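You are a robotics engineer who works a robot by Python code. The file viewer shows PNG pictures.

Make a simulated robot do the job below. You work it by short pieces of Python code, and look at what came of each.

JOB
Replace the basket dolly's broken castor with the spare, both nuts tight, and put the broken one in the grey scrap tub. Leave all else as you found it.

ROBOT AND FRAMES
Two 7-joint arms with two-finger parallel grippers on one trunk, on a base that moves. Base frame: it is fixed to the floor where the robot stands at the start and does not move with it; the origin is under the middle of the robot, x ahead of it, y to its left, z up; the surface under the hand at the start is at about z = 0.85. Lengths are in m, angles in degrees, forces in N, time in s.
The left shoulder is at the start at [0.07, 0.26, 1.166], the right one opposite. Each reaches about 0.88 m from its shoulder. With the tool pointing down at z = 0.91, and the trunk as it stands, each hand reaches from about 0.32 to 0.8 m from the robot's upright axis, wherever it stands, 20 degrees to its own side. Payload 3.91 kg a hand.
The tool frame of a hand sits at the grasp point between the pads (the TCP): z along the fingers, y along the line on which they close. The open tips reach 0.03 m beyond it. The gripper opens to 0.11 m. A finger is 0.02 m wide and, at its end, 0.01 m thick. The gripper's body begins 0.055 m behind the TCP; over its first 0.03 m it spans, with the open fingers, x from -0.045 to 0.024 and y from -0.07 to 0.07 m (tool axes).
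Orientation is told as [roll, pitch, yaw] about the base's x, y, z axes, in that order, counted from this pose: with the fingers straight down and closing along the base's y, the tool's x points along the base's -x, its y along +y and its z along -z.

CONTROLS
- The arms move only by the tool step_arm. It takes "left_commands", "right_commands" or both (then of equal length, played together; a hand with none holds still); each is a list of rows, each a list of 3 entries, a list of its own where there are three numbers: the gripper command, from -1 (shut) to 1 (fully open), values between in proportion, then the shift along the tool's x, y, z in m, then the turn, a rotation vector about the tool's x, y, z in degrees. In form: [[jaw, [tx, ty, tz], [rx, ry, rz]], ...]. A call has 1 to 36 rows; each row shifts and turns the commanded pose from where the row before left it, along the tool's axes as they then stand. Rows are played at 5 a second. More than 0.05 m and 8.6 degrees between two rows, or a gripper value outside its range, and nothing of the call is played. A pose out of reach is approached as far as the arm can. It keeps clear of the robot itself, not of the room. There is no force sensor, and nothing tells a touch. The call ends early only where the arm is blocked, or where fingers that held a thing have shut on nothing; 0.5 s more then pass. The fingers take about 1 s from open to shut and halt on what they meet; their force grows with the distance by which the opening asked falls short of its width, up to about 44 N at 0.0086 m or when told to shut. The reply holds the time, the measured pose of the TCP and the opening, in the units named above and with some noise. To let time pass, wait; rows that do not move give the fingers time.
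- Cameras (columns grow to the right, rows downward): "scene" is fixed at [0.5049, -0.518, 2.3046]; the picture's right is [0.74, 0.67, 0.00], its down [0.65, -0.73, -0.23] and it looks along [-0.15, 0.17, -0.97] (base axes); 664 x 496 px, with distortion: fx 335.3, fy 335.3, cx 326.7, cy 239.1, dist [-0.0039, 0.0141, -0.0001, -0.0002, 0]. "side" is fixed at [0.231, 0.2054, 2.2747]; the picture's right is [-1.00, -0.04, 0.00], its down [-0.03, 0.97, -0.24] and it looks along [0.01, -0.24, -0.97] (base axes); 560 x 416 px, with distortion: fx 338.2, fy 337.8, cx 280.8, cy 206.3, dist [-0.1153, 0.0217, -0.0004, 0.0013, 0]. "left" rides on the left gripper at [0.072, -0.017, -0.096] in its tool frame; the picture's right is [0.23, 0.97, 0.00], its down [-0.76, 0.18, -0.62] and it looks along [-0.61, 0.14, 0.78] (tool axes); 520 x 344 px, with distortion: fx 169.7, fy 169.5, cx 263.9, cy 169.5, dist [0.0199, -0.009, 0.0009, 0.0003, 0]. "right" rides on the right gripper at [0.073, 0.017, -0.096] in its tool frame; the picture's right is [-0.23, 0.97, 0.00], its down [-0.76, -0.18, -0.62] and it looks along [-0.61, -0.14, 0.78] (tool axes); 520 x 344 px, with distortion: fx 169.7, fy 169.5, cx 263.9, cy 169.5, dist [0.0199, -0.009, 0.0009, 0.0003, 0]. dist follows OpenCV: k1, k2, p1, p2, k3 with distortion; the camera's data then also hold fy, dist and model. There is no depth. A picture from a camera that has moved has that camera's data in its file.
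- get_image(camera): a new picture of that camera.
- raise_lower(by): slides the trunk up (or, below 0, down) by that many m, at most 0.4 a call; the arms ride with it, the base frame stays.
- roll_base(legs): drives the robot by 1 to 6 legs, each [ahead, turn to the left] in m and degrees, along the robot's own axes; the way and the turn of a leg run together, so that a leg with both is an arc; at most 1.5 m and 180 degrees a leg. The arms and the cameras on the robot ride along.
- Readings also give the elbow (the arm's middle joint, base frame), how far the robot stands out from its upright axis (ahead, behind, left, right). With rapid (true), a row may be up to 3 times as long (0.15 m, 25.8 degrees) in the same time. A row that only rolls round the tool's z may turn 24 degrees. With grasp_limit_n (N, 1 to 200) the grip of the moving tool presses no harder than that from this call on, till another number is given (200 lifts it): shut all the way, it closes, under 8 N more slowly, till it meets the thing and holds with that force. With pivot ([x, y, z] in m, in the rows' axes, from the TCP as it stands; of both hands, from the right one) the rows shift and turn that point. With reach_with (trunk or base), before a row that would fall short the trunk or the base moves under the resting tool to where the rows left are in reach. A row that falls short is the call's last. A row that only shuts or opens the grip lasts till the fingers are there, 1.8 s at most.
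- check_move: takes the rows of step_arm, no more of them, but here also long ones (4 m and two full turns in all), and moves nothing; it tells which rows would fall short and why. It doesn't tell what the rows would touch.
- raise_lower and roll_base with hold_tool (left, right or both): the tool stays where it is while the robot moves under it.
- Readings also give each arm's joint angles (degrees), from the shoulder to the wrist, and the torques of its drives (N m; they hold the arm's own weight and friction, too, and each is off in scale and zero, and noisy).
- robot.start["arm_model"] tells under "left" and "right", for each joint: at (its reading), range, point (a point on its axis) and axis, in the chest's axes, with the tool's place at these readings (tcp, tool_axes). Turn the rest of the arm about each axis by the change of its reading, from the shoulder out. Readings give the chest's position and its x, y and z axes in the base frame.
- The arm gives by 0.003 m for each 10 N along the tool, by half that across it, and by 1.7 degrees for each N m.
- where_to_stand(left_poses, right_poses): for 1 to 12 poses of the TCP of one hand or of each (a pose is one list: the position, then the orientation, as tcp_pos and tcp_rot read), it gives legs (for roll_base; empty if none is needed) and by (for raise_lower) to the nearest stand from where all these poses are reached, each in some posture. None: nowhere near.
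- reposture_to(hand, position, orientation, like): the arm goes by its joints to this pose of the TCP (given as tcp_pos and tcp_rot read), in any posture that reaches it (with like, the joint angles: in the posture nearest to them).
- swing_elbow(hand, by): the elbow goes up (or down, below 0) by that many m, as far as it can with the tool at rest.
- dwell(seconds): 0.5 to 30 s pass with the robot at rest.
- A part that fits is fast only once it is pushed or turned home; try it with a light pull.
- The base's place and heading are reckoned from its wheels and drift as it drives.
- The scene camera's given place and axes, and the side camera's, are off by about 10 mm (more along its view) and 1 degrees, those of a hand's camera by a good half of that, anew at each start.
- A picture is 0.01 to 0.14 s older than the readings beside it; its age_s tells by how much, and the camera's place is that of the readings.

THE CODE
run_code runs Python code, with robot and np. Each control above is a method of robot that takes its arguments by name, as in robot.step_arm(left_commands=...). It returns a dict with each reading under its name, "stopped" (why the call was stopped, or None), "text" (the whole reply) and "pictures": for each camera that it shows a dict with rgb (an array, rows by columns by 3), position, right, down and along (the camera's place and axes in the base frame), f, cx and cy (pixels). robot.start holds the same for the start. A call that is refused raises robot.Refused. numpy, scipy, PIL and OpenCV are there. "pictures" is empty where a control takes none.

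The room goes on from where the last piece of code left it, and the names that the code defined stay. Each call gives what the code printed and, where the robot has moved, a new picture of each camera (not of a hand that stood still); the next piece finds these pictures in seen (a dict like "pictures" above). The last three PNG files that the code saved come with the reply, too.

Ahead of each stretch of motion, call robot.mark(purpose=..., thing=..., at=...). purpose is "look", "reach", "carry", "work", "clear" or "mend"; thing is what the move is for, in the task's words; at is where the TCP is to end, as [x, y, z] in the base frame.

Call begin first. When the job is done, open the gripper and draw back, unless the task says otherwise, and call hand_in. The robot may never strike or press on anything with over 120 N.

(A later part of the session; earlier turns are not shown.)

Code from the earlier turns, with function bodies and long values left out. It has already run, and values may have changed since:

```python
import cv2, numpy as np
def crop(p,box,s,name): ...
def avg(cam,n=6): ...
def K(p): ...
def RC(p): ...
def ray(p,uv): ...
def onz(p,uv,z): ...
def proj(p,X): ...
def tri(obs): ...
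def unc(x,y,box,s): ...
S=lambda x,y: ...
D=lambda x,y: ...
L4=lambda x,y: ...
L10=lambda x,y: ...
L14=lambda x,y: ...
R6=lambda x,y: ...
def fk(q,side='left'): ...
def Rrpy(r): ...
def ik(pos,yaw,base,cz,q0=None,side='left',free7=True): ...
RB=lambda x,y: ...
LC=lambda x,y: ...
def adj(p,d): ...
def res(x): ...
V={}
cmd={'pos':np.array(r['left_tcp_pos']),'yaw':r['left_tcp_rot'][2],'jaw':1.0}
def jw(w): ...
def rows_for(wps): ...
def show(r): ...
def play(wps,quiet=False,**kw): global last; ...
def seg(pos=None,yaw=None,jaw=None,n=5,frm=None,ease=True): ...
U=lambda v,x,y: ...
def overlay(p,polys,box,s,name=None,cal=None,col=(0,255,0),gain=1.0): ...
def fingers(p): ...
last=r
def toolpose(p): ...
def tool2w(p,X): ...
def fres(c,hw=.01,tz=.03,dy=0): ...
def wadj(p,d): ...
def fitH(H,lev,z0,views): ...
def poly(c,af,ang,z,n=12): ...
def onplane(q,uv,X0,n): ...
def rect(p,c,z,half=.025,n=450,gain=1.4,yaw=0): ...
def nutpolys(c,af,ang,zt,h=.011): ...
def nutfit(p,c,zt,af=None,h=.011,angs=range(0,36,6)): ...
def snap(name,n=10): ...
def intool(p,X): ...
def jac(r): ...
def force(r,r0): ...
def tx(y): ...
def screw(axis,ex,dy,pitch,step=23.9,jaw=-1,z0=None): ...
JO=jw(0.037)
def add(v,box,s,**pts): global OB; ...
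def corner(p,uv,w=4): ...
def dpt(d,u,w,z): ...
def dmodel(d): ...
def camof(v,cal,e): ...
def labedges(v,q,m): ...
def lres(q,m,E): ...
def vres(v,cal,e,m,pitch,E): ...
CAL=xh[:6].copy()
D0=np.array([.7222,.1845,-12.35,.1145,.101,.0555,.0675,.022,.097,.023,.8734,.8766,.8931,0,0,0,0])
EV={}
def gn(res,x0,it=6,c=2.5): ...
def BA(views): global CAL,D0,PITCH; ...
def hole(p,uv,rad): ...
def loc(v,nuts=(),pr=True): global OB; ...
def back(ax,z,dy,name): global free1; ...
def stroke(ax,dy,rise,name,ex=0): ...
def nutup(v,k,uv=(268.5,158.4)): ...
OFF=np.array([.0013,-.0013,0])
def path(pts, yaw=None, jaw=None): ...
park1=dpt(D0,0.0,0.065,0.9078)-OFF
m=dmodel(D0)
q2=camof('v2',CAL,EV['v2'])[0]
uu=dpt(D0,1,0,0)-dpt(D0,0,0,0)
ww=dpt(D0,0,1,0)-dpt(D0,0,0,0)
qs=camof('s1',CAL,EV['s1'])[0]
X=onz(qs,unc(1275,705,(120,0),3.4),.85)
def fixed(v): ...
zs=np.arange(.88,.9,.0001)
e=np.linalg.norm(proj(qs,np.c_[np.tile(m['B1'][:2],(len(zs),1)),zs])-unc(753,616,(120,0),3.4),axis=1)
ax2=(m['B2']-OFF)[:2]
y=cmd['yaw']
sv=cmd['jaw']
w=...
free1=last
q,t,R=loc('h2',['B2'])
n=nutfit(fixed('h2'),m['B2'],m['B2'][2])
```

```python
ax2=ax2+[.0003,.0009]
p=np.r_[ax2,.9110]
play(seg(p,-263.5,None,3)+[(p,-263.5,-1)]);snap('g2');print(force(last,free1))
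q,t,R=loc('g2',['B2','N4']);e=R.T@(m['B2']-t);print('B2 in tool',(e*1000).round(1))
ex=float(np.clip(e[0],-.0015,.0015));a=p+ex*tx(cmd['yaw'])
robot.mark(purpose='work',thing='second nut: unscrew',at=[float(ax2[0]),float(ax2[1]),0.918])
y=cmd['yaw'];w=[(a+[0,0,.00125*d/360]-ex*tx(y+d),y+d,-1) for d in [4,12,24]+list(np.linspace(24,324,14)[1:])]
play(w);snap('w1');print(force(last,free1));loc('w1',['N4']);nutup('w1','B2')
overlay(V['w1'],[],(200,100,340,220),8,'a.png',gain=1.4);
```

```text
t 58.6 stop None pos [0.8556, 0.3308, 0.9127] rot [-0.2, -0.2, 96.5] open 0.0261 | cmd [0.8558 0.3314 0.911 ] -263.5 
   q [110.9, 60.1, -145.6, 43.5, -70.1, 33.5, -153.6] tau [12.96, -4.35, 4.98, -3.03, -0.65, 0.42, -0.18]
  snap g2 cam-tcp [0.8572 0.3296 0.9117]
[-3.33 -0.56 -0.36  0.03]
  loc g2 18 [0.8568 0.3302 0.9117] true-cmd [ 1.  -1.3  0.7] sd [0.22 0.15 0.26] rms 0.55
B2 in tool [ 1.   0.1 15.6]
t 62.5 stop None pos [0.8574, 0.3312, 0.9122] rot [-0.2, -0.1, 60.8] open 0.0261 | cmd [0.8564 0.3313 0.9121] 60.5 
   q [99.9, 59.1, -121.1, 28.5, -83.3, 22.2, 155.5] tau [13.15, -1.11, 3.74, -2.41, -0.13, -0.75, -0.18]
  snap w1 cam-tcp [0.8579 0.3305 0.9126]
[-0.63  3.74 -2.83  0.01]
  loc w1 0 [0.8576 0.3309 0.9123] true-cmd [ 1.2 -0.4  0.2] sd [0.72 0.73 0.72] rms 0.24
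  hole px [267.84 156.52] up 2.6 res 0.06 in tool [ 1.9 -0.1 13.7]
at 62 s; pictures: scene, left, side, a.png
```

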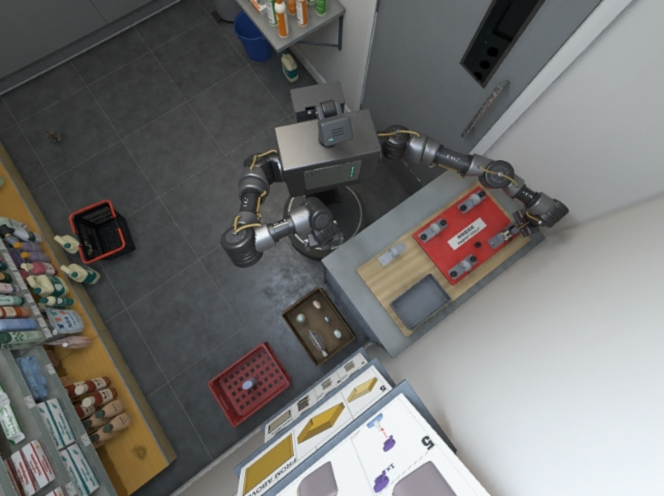

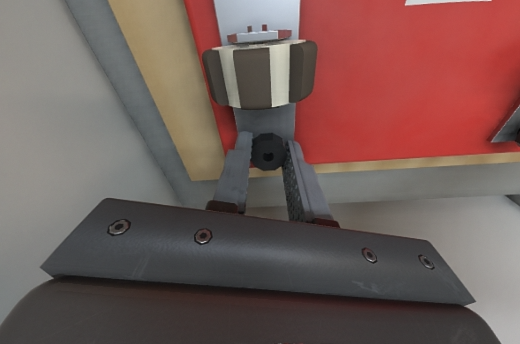

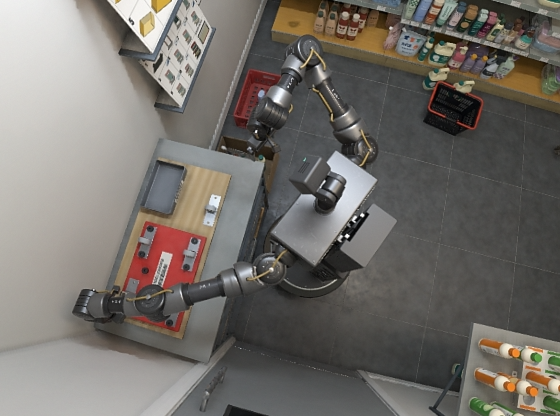

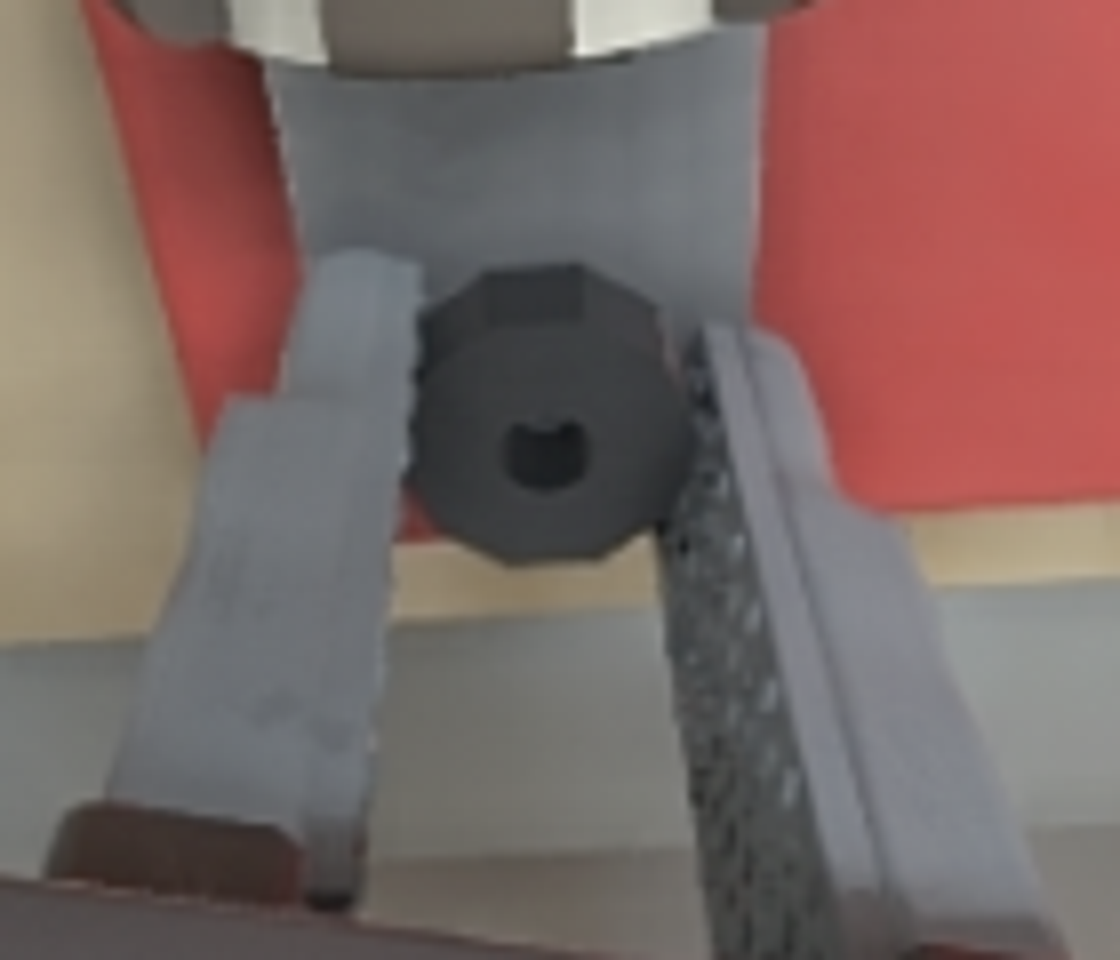

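```python
ax2=np.array([0.8559,0.3303]);zg=.9112
for i in range(1,5):
    zg+=.001125
    back(ax2,zg,-324,f'c{i}');loc(f'c{i}',['N4']);a=nutup(f'c{i}','B2')
    stroke(ax2,324,.00125 if i<4 else .0028,f'w{i+1}')
    if np.abs(force(last,free1)[:3]).max()>12: break
overlay(V[f'w{i+1}'],[],(200,100,340,220),8,'a.png',gain=1.4);
```

```text
t 66.4 stop None pos [0.8557, 0.3302, 0.9132] rot [0.1, 0.0, 96.4] open 0.0373 | cmd [0.8559 0.3303 0.9123] -263.5 
   q [110.2, 59.9, -144.5, 42.6, -70.9, 33.5, -154.6] tau [13.42, -4.74, 4.96, -3.45, 0.09, -0.01, -0.19]
  snap c1 cam-tcp [0.8572 0.3289 0.9116]
  loc c1 19 [0.8572 0.3289 0.9129] true-cmd [ 1.3 -1.4  0.5] sd [0.43 0.17 0.42] rms 1.12
  hole px [267.21 157.97] up 1.5 res 0.47 in tool [-0.3  0.4 15.3]
t 70.1 stop None pos [0.8567, 0.3296, 0.9141] rot [0.0, 0.0, 61.0] open 0.0266 | cmd [0.8559 0.3303 0.9136] 60.5 
   q [99.4, 58.6, -120.3, 27.2, -84.1, 22.0, 154.8] tau [15.75, -1.48, 5.23, -3.12, 1.69, -1.02, -0.17]
  snap w2 cam-tcp [0.8572 0.3285 0.9144]
  F [6.05 4.13 1.19 0.01]
t 73.8 stop None pos [0.8566, 0.3299, 0.9147] rot [-0.1, -0.1, 96.5] open 0.0367 | cmd [0.8559 0.3303 0.9135] -263.5 
   q [110.5, 59.8, -144.9, 42.6, -71.0, 33.6, -154.5] tau [12.94, -4.46, 5.51, -3.87, -0.16, -0.04, -0.16]
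  snap c2 cam-tcp [0.8569 0.3293 0.9147]
  loc c2 20 [0.8571 0.3299 0.9153] true-cmd [ 1.2 -0.4  1.9] sd [0.39 0.16 0.39] rms 0.6
  hole px [267.24 155.93] up 2.7 res 0.76 in tool [ 0.6  0.4 16.6]
t 77.6 stop None pos [0.8563, 0.3302, 0.9162] rot [-0.1, -0.2, 60.9] open 0.0267 | cmd [0.8559 0.3303 0.9147] 60.5 
   q [100.7, 59.5, -121.5, 29.7, -83.4, 21.9, 156.2] tau [12.88, -1.86, 4.05, -1.78, -0.69, -0.12, -0.23]
  snap w3 cam-tcp [0.8569 0.3306 0.9164]
  F [-2.16  0.66 -3.09 -0.09]
t 81.3 stop None pos [0.856, 0.3295, 0.9173] rot [-0.3, -0.2, 96.3] open 0.0367 | cmd [0.8559 0.3303 0.9146] -263.5 
   q [112.2, 59.7, -147.8, 44.3, -69.4, 34.5, -152.8] tau [12.96, -5.56, 5.08, -3.96, -0.08, 0.15, -0.16]
  snap c3 cam-tcp [0.8577 0.3296 0.9164]
  loc c3 20 [0.8576 0.3287 0.9171] true-cmd [ 1.7 -1.6  2.5] sd [0.39 0.16 0.39] rms 0.67
  hole px [267.32 156.79] up 3.8 res 0.8 in tool [-0.6  0.8 17.2]
t 85.2 stop None pos [0.8566, 0.3306, 0.9172] rot [-0.1, -0.2, 61.1] open 0.0267 | cmd [0.8559 0.3303 0.9158] 60.5 
   q [100.5, 59.3, -120.2, 28.7, -84.2, 20.9, 155.6] tau [13.19, -2.22, 4.93, -0.81, -1.03, 0.27, -0.15]
  snap w4 cam-tcp [0.8572 0.3306 0.9168]
  F [-3.65 -0.56 -2.29 -0.01]
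t 89.1 stop None pos [0.8565, 0.3301, 0.9171] rot [-0.1, -0.1, 96.5] open 0.0364 | cmd [0.8559 0.3303 0.9157] -263.5 
   q [110.3, 59.8, -144.0, 41.9, -71.9, 33.3, -155.3] tau [13.72, -5.24, 4.96, -3.52, -0.01, 0.17, -0.15]
  snap c4 cam-tcp [0.8577 0.3298 0.9166]
  loc c4 21 [0.8576 0.3294 0.9173] true-cmd [ 1.7 -0.9  1.6] sd [0.41 0.17 0.42] rms 25.51
  hole px [267.96 156.85] up 5.1 res 0.4 in tool [ 0.1  0.8 16.2]
t 93.1 stop None pos [0.8556, 0.33, 0.9191] rot [0.2, -0.1, 60.7] open 0.0263 | cmd [0.8559 0.3303 0.9185] 60.5 
   q [102.2, 59.0, -125.2, 30.4, -82.8, 24.3, 157.0] tau [14.01, -2.5, 5.35, -2.13, 0.06, -0.14, -0.19]
  snap w5 cam-tcp [0.8579 0.3291 0.92  ]
  F [ 0.24  1.16 -1.64 -0.05]
at 93 s; pictures: scene, left, side, a.png
```

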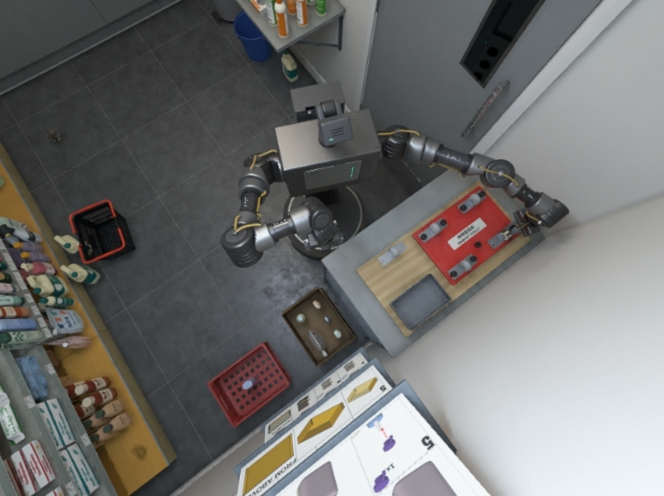

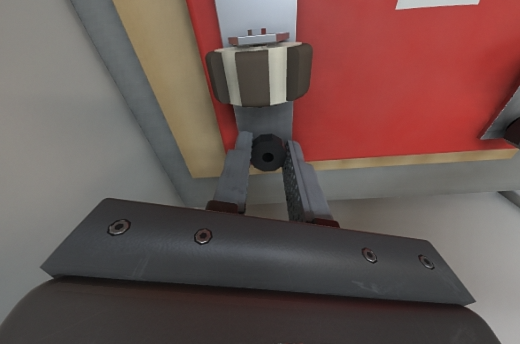

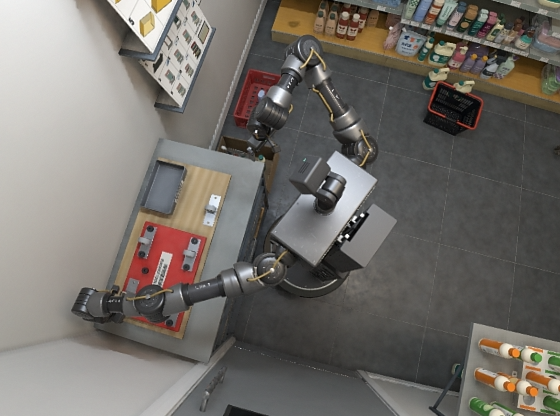

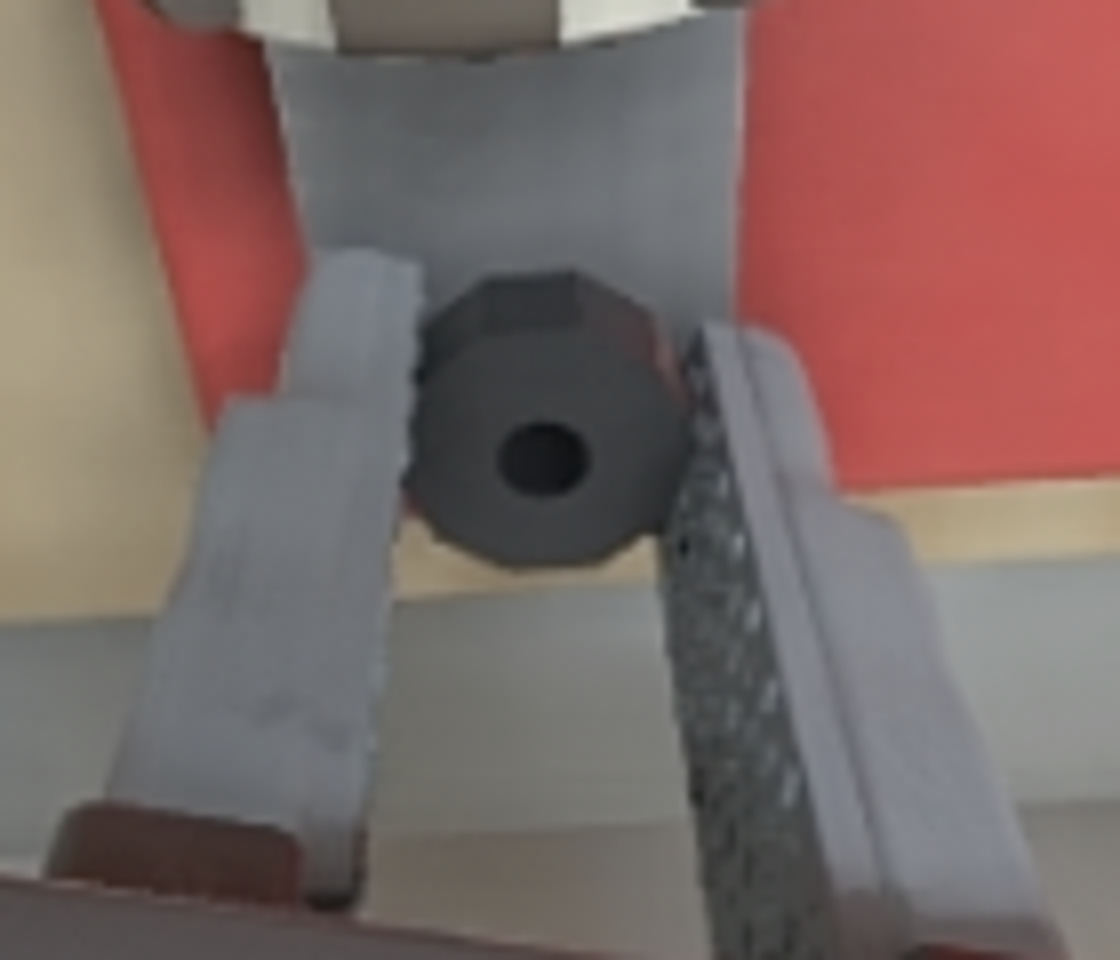

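```python
park2=dpt(D0,0.16,0.02,0.9083)-OFF;print(park2)
robot.mark(purpose='carry',thing='second nut to the deck',at=[float(a) for a in park2])
prev=last;y=cmd['yaw']
play([(cmd['pos']+[0,0,.003],y,-1)]);Fq=force(last,prev);print(Fq)
if Fq[2]<4.5:
    w=path([(np.r_[ax2,.940],2,y-6,None),(np.r_[park2[:2],.925],6,y-57,None),(np.r_[park2[:2],.912],2,-12.5,None),(park2,2,None,None)])
    play(w);snap('s2');print(force(last,free1));loc('s2')
    crop(V['s2'],(0,0,520,240),2.6,'a.png')
```

```text
[0.77518052 0.33729068 0.9083    ]
t 93.6 stop None pos [0.8569, 0.3309, 0.9229] rot [0.1, -0.1, 60.4] open 0.0263 | cmd [0.8559 0.3303 0.9215] 60.5 
   q [102.6, 58.8, -125.6, 29.8, -83.1, 24.6, 156.4] tau [13.9, -2.85, 4.37, -2.78, -0.18, 0.13, -0.25]
[-1.11 -0.51  0.4  -0.05]
t 96.3 stop None pos [0.7751, 0.3372, 0.9089] rot [0.0, -0.1, -12.3] open 0.0263 | cmd [0.7752 0.3373 0.9083] -12.5 
   q [129.3, 78.5, -140.5, 74.0, -80.7, 10.1, 106.1] tau [8.66, -9.06, 9.91, -0.47, 0.05, -0.05, -0.18]
  snap s2 cam-tcp [0.7756 0.3376 0.9094]
[ 0.18 -0.9   5.02 -0.09]
  loc s2 34 [0.7747 0.3372 0.9092] true-cmd [-0.5 -0.1  0.9] sd [0.13 0.18 0.3 ] rms 48.47
at 96 s; pictures: scene, left, side, a.png
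```

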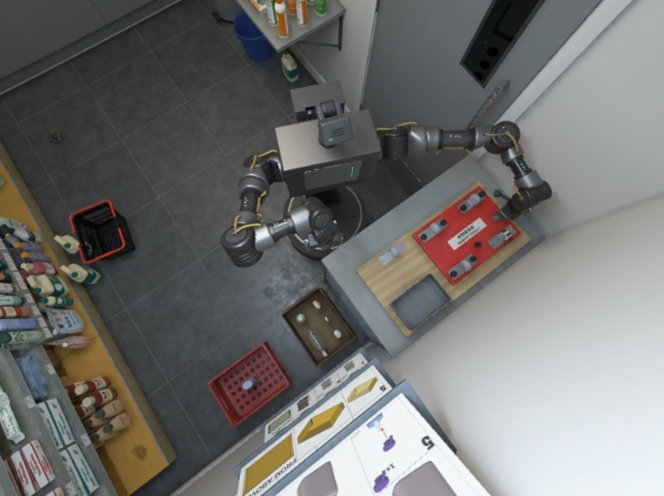

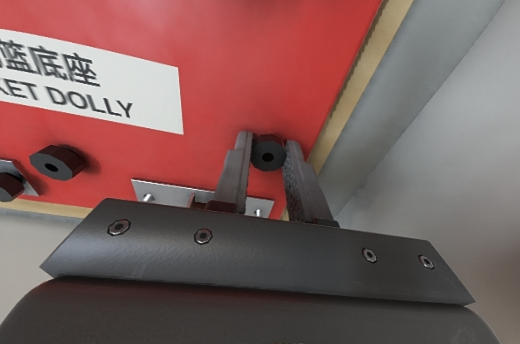

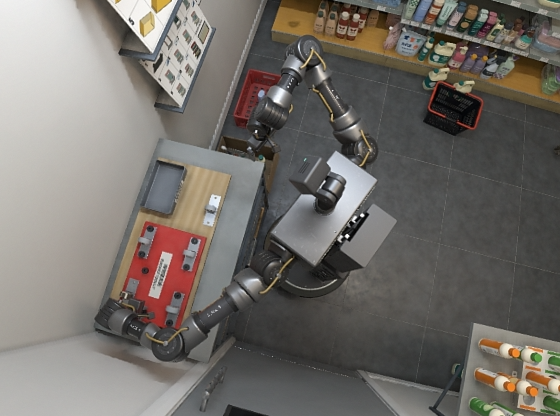

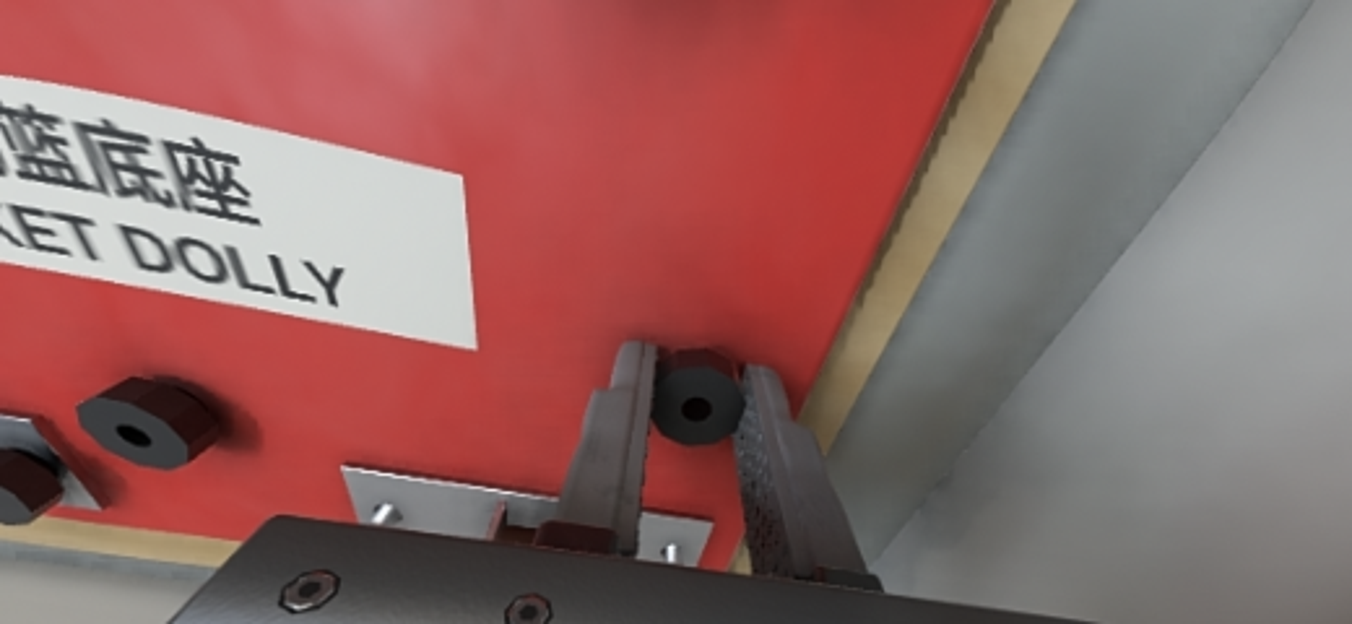

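```python
_le=labedges
def labedges(v,q,m):
    E=_le(v,q,m);r=lres(q,m,E);return [e for e,a in zip(E,r) if abs(a)<6]
c0=dpt(D0,0,0,0)
print('elbow',last['left_elbow'],'u',(np.array(last['left_elbow'])-c0)@uu,last['stands out'])
q,t,R=loc('s2')
cB=dpt(D0,D0[3],D0[4],0)-OFF;JC=jw(0.05)
robot.mark(purpose='clear',thing='second nut',at=[float(park2[0]),float(park2[1]),0.94])
play([(cmd['pos'],cmd['yaw'],JO)],quiet=True)
robot.mark(purpose='reach',thing='broken castor',at=[float(cB[0]),float(cB[1]),0.92])
w=path([(np.r_[park2[:2],.945],2,None,None),(np.r_[(park2[:2]*.7+cB[:2]*.3),.975],2,None,JC),(np.r_[cB[:2],.975],3,None,None)])
play(w);snap('k1');free1=last;q,t,R=loc('k1');print('castor in tool',(R.T@(dpt(D0,D0[3],D0[4],.879)-t)*1000).round(1))
crop(V['k1'],(100,20,420,230),4,'a.png')
```

```text
elbow [0.5496, 0.4035, 1.2102] u 0.1767275483804299 [0.468, 0.284, 0.767, 0.399]
  loc s2 33 [0.7747 0.3372 0.9092] true-cmd [-0.5 -0.1  0.9] sd [0.13 0.18 0.3 ] rms 0.24
t 98.0 stop None pos [0.7772, 0.3357, 0.943] rot [0.0, -0.1, -12.3] open 0.0371 | cmd [0.8434 0.2759 0.975 ] -12.5 
   q [137.4, 76.7, -145.6, 73.5, -84.1, 11.9, 105.6] tau [8.87, -11.12, 9.79, -0.94, 0.11, 0.16, -0.24]
  snap k1 cam-tcp [0.7766 0.3365 0.9418]
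  loc k1 43 [0.7765 0.3359 0.9428] true-cmd [-66.9  60.  -32.2] sd [0.14 0.19 0.36] rms 0.31
castor in tool [-79.6 -45.3  64. ]
at 98 s; pictures: scene, left, side, a.png
```

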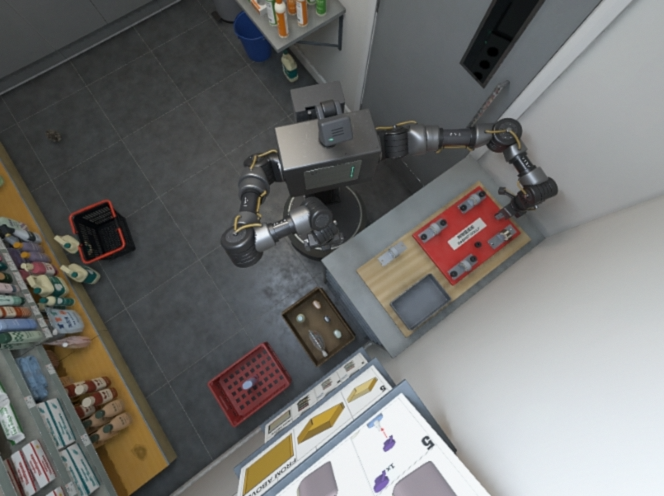

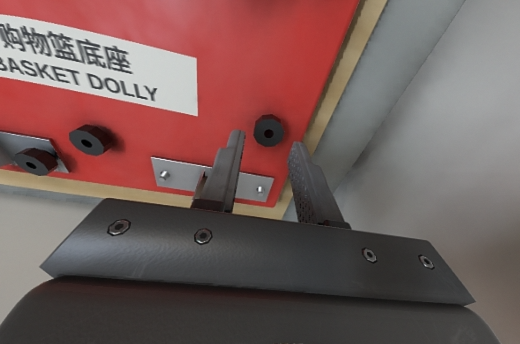

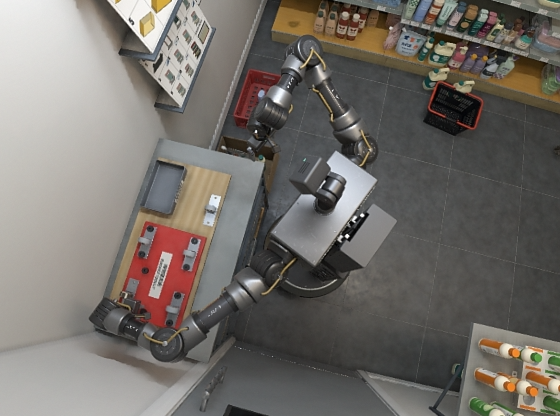

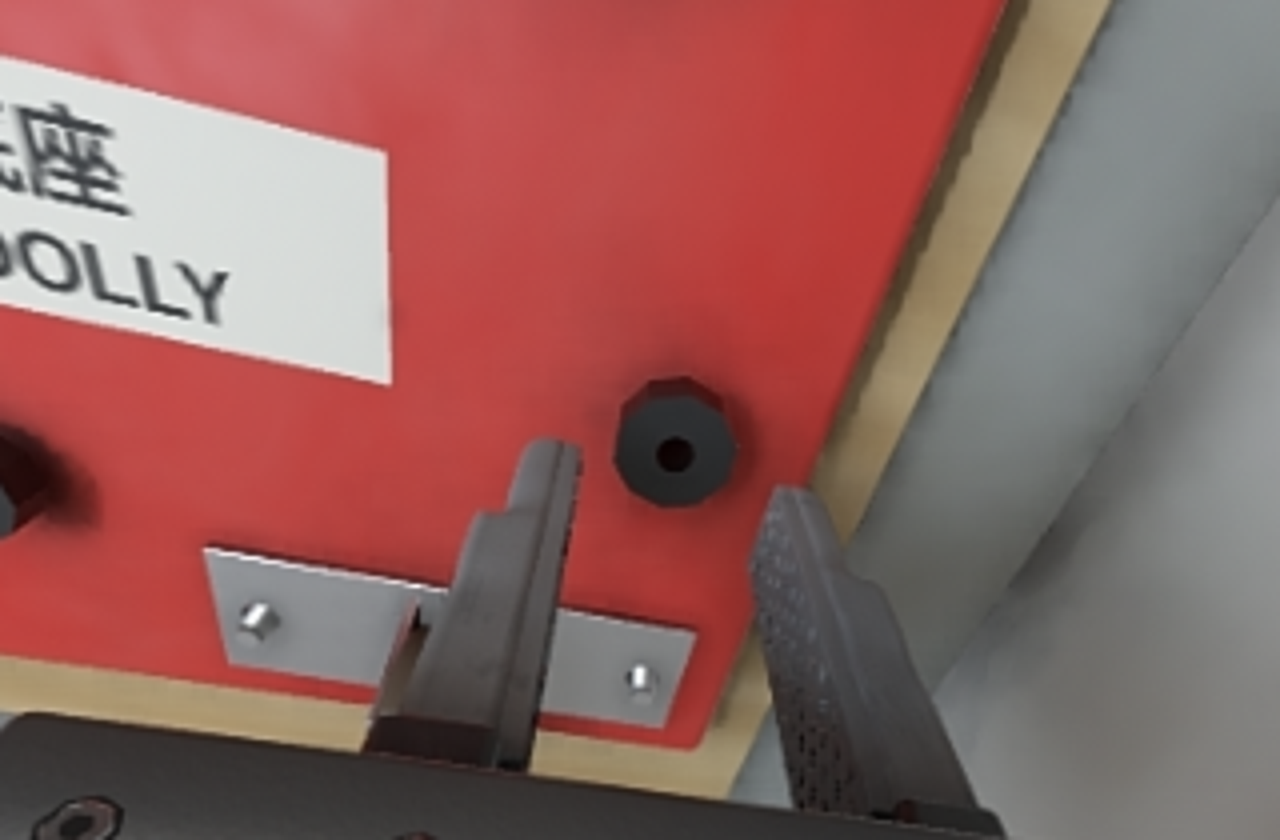

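```python
print(last['text'])
cmd['pos']=t-OFF*0.5;cmd['jaw']=JO
for f in [.3,.5,.7]:
    w=path([(np.r_[(cmd['pos'][:2]*(1-f)+cB[:2]*f),.968],3,None,JC),(np.r_[cB[:2],.975],3,None,None)])
    print(f,robot.check_move(left_commands=rows_for(w))['text'])
base=(0.0565,-0.0174,-35.4)
for cz in [1.166,1.2,1.23]:
    print(cz)
    for k,v in {'park2up':[*park2[:2],.975],'cBup':[*cB[:2],1.0],'B2':[*ax2,.91],'B2up':[*ax2,.96],'tub':[.75,-.19,.9],'tubup':[.75,-.19,1.0]}.items(): print('  ',k,*ik(v,-12.5,base,cz,last['left_joint angles']))
```

```text
clock: 98.0
left_tcp_pos: [0.7772, 0.3357, 0.943]
left_tcp_rot: [0.0, -0.1, -12.3]
left_opening: 0.0371
left_joint angles: [137.4, 76.7, -145.6, 73.5, -84.1, 11.9, 105.6]
left_joint torques: [8.87, -11.12, 9.79, -0.94, 0.11, 0.16, -0.24]
left_elbow: [0.5505, 0.3994, 1.2255]
left hand out of reach, approached as far as the arm can: row 2 (row 2: joint 3, 5 at its end (1 is at the shoulder); short by 0.004 m and 0.0 degrees)
right_tcp_pos: [0.3124, -0.3073, 1.0981]
right_tcp_rot: [0.0, 0.0, -35.4]
right_opening: 0.11
right_joint angles: [120.8, 15.6, -84.2, 124.5, -83.6, 32.3, -157.8]
right_joint torques: [18.34, 0.52, 10.33, -3.22, -0.02, 0.18, 0.08]
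right_elbow: [0.1784, -0.515, 1.3602]
left joints allow a turn about the tool's z of: [270.0, -60.0]
trunk travel left (down, up): [-0.676, 0.264]
robot x, y, heading: [0.0598, -0.0203, -35.3]
stands out: [0.468, 0.284, 0.767, 0.399]
chest position: [0.0565, -0.0182, 1.1662]
chest axes: [[0.815, -0.5795, -0.0003], [0.5795, 0.815, -0.0005], [0.0005, 0.0003, 1.0]]
0.3 left hand would fall short: row 1 (row 1: joint 3, 5 at its end (1 is at the shoulder); short by 0.007 m and 0.0 degrees; another posture of the arm reaches the last pose; with reach_with the robot looks for a place from which the rows are in reach)
0.5 every row is in reach
0.7 every row is in reach
1.166
   park2up [ 138.    73.5 -147.    70.2  -84.    15.1  104.1] 19.13 [0.555 0.387 1.241]
   cBup [ 125.1   57.6 -144.7   52.5  -82.2   28.7  101.1] 0.0 [0.601 0.295 1.271]
   B2 [ 111.    59.9 -147.    44.   -68.9   34.5   98.3] 0.0 [0.612 0.298 1.215]
   B2up [ 115.6   57.9 -147.    39.2  -77.7   35.3   91.3] 0.0 [0.612 0.289 1.236]
   tub [ 102.5   14.5 -128.9   57.4  -65.2   29.   158.1] 0.0 [ 0.605 -0.001  1.228]
   tubup [ 112.    12.9 -130.    55.9  -72.9   36.9  153.8] 0.0 [ 0.588 -0.001  1.288]
1.2
   park2up [ 137.4   76.9 -145.7   73.7  -84.    11.7  105.4] 0.0 [0.547 0.4   1.258]
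   cBup [ 121.8   59.4 -143.6   55.3  -77.7   27.2  104.3] 0.0 [0.602 0.302 1.289]
   B2 [ 106.5   60.2 -146.9   45.1  -62.8   34.9  102.2] 0.0 [0.614 0.298 1.233]
   B2up [ 112.8   59.4 -147.    42.9  -71.7   34.6   96.3] 0.0 [0.612 0.296 1.256]
   tub [  99.1   14.2 -129.4   56.1  -62.5   27.4  158.5] 0.0 [ 0.607 -0.004  1.24 ]
   tubup [ 108.9   13.9 -129.1   57.4  -70.3   33.6  155.8] 0.0 [0.596 0.001 1.303]
1.23
   park2up [ 132.9   77.4 -146.3   74.5  -78.7   12.   106.8] 0.0 [0.549 0.4   1.279]
   cBup [ 118.3   60.5 -143.    56.8  -73.6   26.4  106.7] 0.0 [0.605 0.305 1.304]
   B2 [ 101.4   60.1 -145.9   44.6  -58.1   35.4  104.9] 0.0 [0.616 0.296 1.245]
   B2up [ 109.2   60.1 -147.    44.6  -66.4   34.6  100. ] 0.0 [0.613 0.299 1.273]
   tub [  95.9   13.6 -130.    54.1  -60.2   26.4  158.5] 0.0 [ 0.607 -0.009  1.249]
   tubup [ 106.1   14.4 -128.8   57.8  -67.9   31.3  157.1] 0.0 [0.601 0.001 1.315]
at 98 s; pictures: scene, side
```

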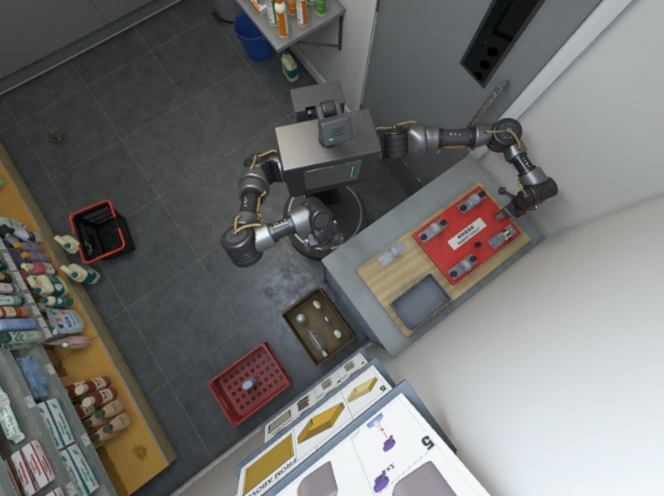

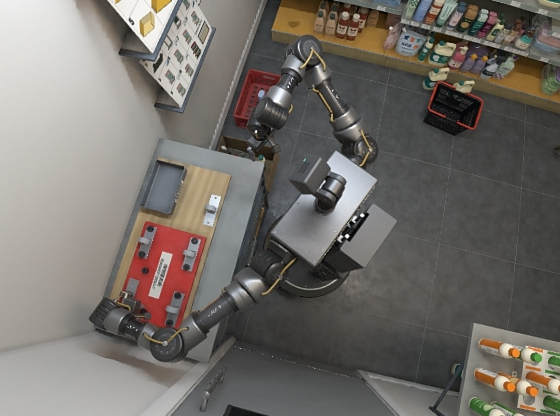

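```python
_play=play
def play(wps,quiet=False,check=True,**kw):
    if check:
        c=robot.check_move(left_commands=rows_for(wps))['text']
        if 'every row is in reach' not in c: raise RuntimeError('not played: '+c)
    r=_play(wps,quiet,**kw)
    if 'out of reach' in r['text'] or 'short' in r['text']: print(r['text']);raise RuntimeError('fell short')
    return r
w=path([(np.r_[(cmd['pos'][:2]*.5+cB[:2]*.5),.968],3,None,JC),(np.r_[cB[:2],.975],3,None,None)])
play(w);snap('k2');free1=last;q,t,R=loc('k2');print('castor in tool',(R.T@(dpt(D0,D0[3],D0[4],.879)-t)*1000).round(1))
crop(V['k2'],(100,20,420,230),4,'a.png')
```

```text
t 99.8 stop None pos [0.8421, 0.278, 0.9746] rot [-0.1, 0.0, -12.3] open 0.0501 | cmd [0.8434 0.2759 0.975 ] -12.5 
   q [122.2, 59.4, -142.4, 54.2, -79.7, 26.7, 103.0] tau [13.47, -6.95, 7.21, -2.3, 0.07, -0.08, -0.19]
  snap k2 cam-tcp [0.8445 0.2767 0.9731]
  loc k2 6 [0.8433 0.2772 0.9741] true-cmd [-0.1  1.3 -0.9] sd [0.17 0.34 0.74] rms 0.54
castor in tool [-1.9 -2.1 95.1]
at 100 s; pictures: scene, left, side, a.png
```

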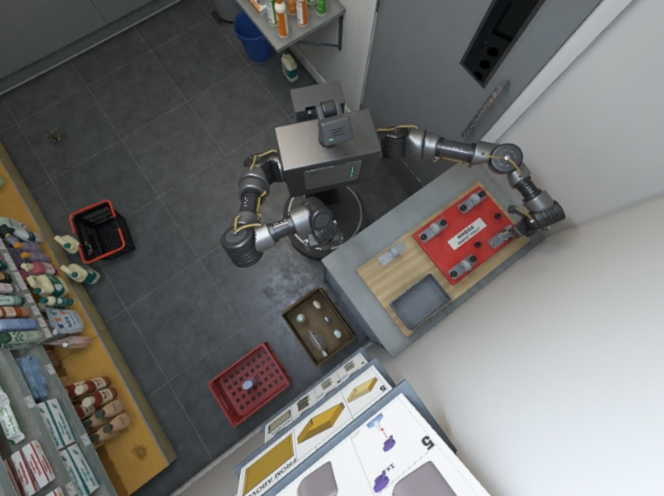

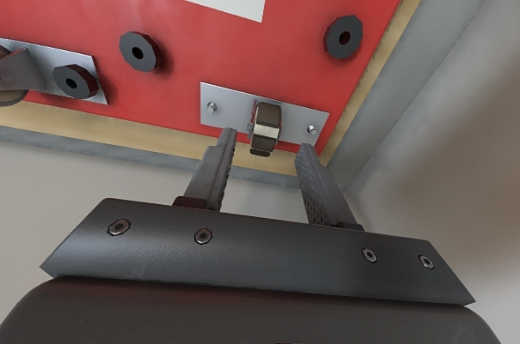

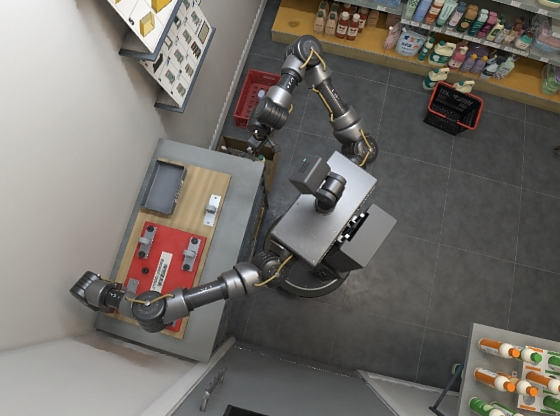

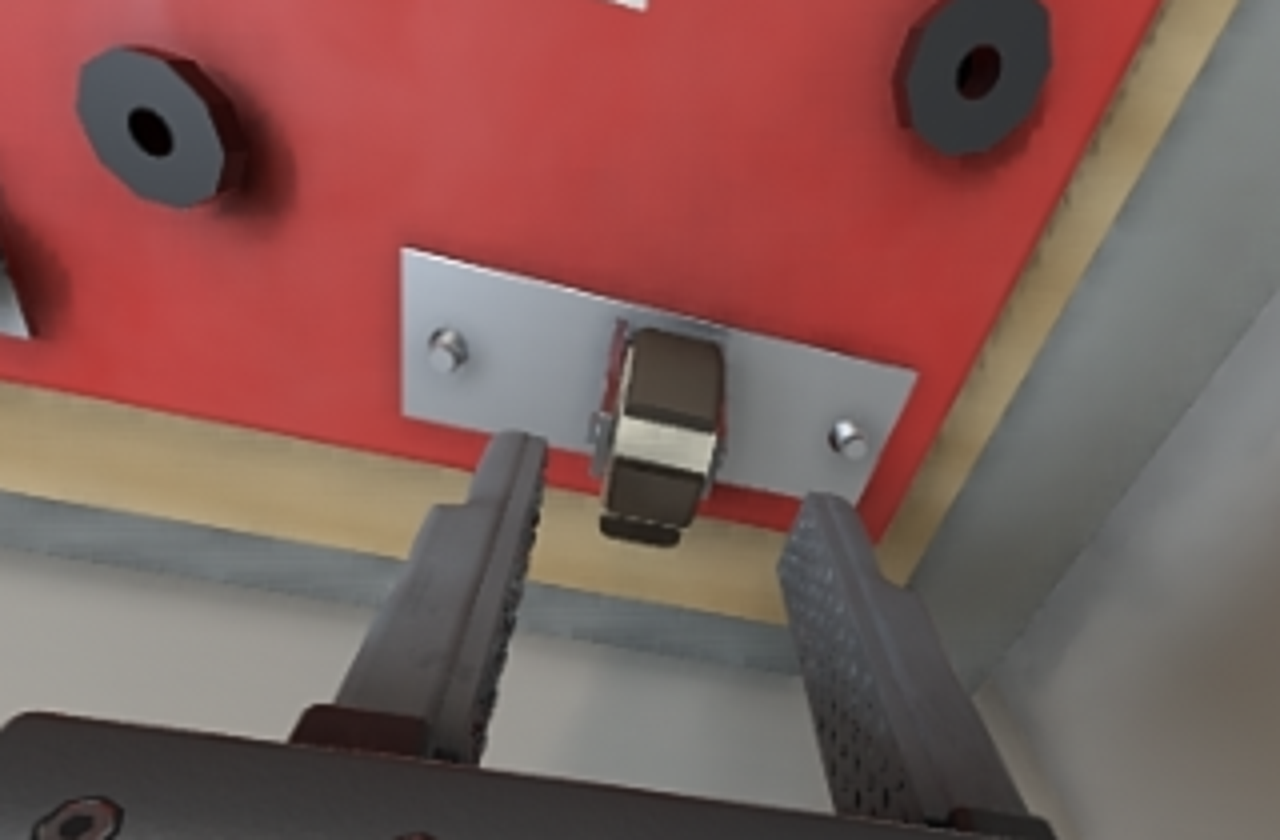

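```python
add('k2',(100,20),4,pB1n=(401,247),pB1f=(402,414),pB2n=(917,373))
q,t,R=loc('k2',['C2'])
cmd['pos']=t.copy();OFF=np.zeros(3);cB=dpt(D0,D0[3],D0[4],0)
ZT=D0[10]+D0[12]-D0[11]
NP1=nutfit(fixed('k2'),park1+[.001,-.001,0],ZT);NP2=nutfit(fixed('k2'),park2,ZT);print('parked',NP1,NP2,nutfit(fixed('k1'),park2,ZT))
q0=camof('v0',CAL,EV['v0'])[0];q1=camof('v1',CAL,EV['v1'])[0]
print('tub1',tri([(q0,unc(799,277,(0,0),2.6)),(q1,unc(855,417,(0,0),2.6))]))
print('tub4',tri([(q0,unc(801,440,(0,0),2.6)),(q1,unc(1020,326,(0,0),2.6))]))
print('tub3',tri([(q0,unc(556,476,(0,0),2.6)),(q1,unc(1100,520,(0,0),2.6))]))
print('spare corner',tri([(q0,unc(528,42,(0,0),2.6)),(q1,unc(749,565,(0,0),2.6))]))
for xy in [(657,595),(567,657),(632,648)]: print(onz(q1,unc(*xy,(160,105),7),.8615).round(4))
p=np.r_[cB[:2],.921]
play(seg(p,-12.6,None,4)+[(p,-12.6,-1)]);snap('k3');print(force(last,free1));loc('k3')
crop(V['k3'],(100,20,420,230),4,'a.png')
```

```text
loc k2 6 [0.8432 0.2775 0.9737] true-cmd [-0.2  1.6 -1.3] sd [0.14 0.18 0.28] rms 0.84
parked (array([0.7852, 0.1716]), 21.1, 0.0262, -0.88) (array([0.7751, 0.3373]), 4.5, 0.0263, -0.874) (array([0.7744, 0.3373]), 6.1, 0.026, -1.043)
tub1 (array([ 0.72464506, -0.07625291,  0.88687007]), [array([-2.8,  8.7]), array([-8.9,  0.5])])
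tub4 (array([ 0.83684533, -0.10003777,  0.9011648 ]), [array([ 0., -0.]), array([ 0.1, -0. ])])
tub3 (array([ 0.79159277, -0.30803889,  0.90209807]), [array([ 0., -0.]), array([0., 0.])])
spare corner (array([ 0.54001545, -0.17055798,  0.86181802]), [array([ 0. , -0.2]), array([ 0.1, -0. ])])
[ 0.5685 -0.0373  0.8615]
[ 0.5249 -0.0301  0.8615]
[ 0.5423 -0.0453  0.8615]
t 102.3 stop None pos [0.8467, 0.2736, 0.9245] rot [0.0, 0.1, -12.2] open 0.0289 | cmd [0.8447 0.2746 0.921 ] -12.6 
   q [114.8, 60.7, -139.3, 55.4, -73.8, 25.1, 106.4] tau [14.71, -6.83, 8.06, -3.1, 0.39, 0.13, -0.23]
  snap k3 cam-tcp [0.8463 0.2735 0.9229]
[ 0.66 -0.97  2.27 -0.03]
  loc k3 0 [0.8466 0.2736 0.924 ] true-cmd [ 1.9 -1.   3. ] sd [0.72 0.72 0.75] rms 0.48
at 102 s; pictures: scene, left, side, a.png
```

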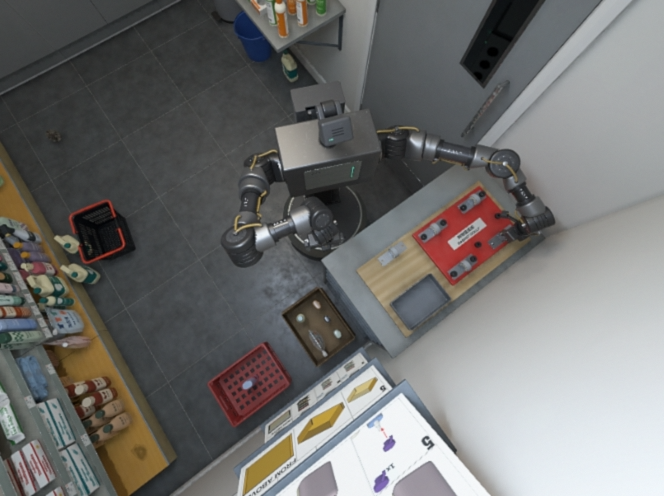

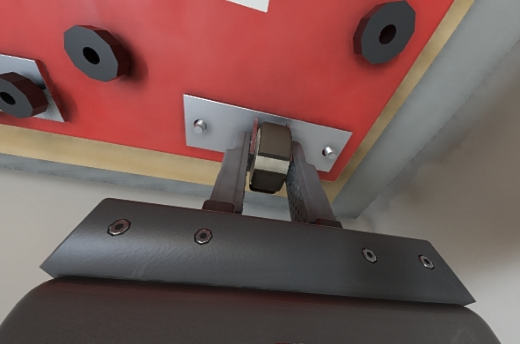

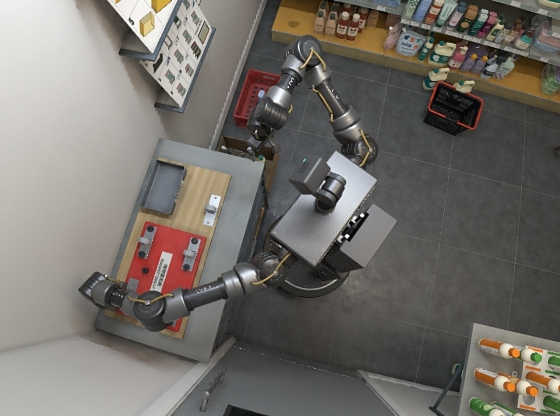

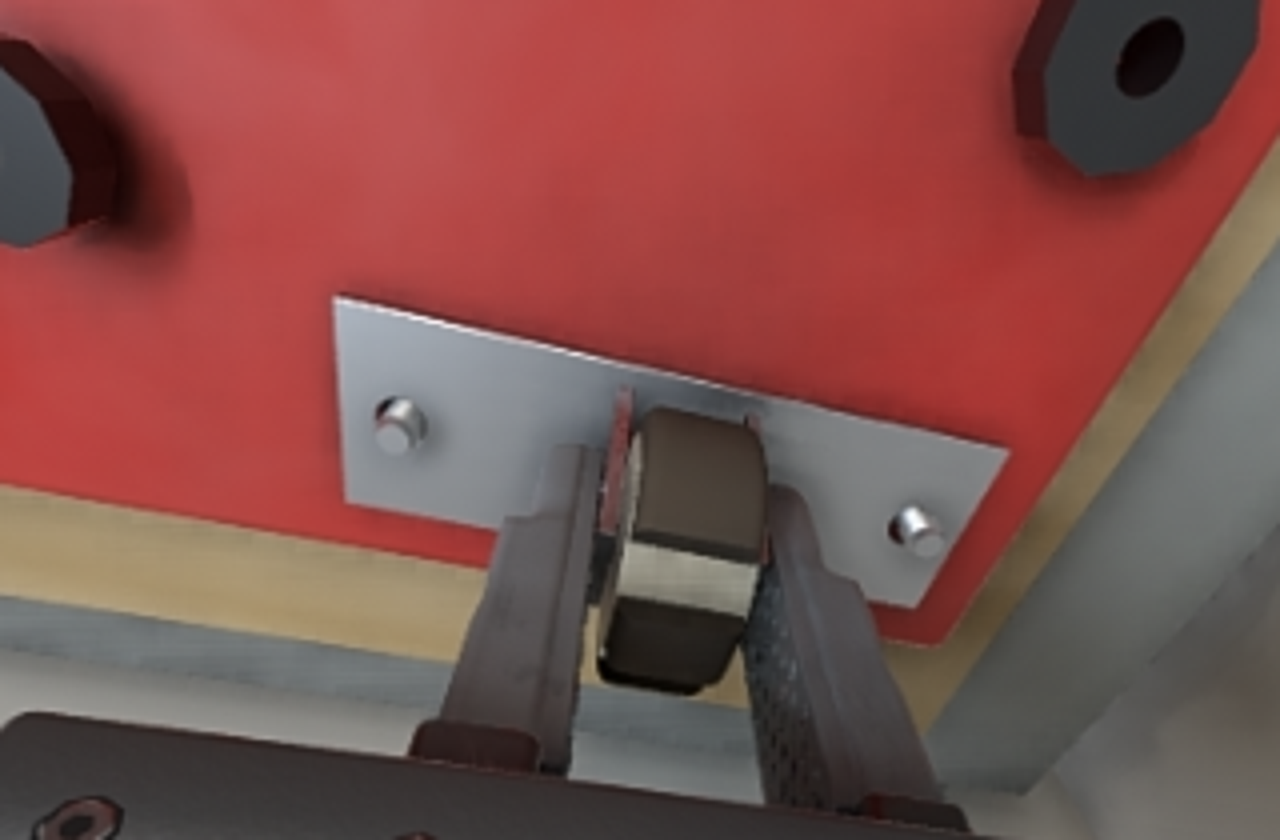

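```python
_dm=dmodel
EXTRA={'P1':np.r_[NP1[0],ZT],'P2':np.r_[.7748,.3373,ZT]}
def dmodel(d):
    m=_dm(d);m['S1']=np.r_[m['B1'][:2],.8887];m['S2']=np.r_[m['B2'][:2],.8887];m.update(EXTRA);return m
add('k3',(100,20),4,S1=(395,439),S2=(928,541))
q,t,R=loc('k3',['P1','P2','C2']);tk3=t
tub=np.array([.750,-.190])
robot.mark(purpose='carry',thing='broken castor to the grey scrap tub',at=[.75,-.19,.908])
prev=last;p=cmd['pos'].copy()
play([(p+[0,0,.004],cmd['yaw'],-1),(p+[0,0,.011],cmd['yaw'],-1),(p+[0,0,.022],cmd['yaw'],-1)]);Fq=force(last,prev);print(Fq);snap('k4')
if Fq[2]<8 and last['left_opening']>.026:
    w=path([(np.r_[p[:2]*.93+tub*.07,.985],2,None,None),(np.r_[p[:2]*.7+tub*.3,1.005],3,None,None),(np.r_[p[:2]*.2+tub*.8,1.003],6,None,None),(np.r_[tub,.97],4,None,None),(np.r_[tub,.925],3,None,None)])
    play(w);snap('t1');free1=last
    crop(V['t1'],(0,0,520,260),2.6,'a.png')
crop(V['k4'],(100,20,420,230),4,'b.png')
```

```text
loc k3 1 [0.8457 0.2735 0.9232] true-cmd [ 1.1 -1.1  2.2] sd [0.09 0.13 0.17] rms 1.05
t 103.6 stop None pos [0.8455, 0.2709, 0.9449] rot [0.0, 0.2, -12.3] open 0.0289 | cmd [0.8447 0.2746 0.943 ] -12.6 
   q [117.5, 60.1, -139.5, 54.7, -76.9, 25.3, 104.9] tau [14.23, -6.67, 7.88, -3.33, 0.04, 0.09, -0.28]
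[-1.1   0.79  0.55 -0.05]
  snap k4 cam-tcp [0.8464 0.2716 0.9445]
t 107.6 stop None pos [0.7546, -0.1931, 0.9253] rot [0.0, 0.2, -12.3] open 0.0289 | cmd [ 0.75  -0.19   0.925] -12.6 
   q [102.9, 14.0, -124.1, 53.1, -72.0, 28.3, 152.9] tau [23.73, 0.21, 7.3, -2.97, -0.03, -0.07, -0.16]
  snap t1 cam-tcp [ 0.7551 -0.194   0.9251]
at 108 s; pictures: scene, left, side, a.png, b.png
```

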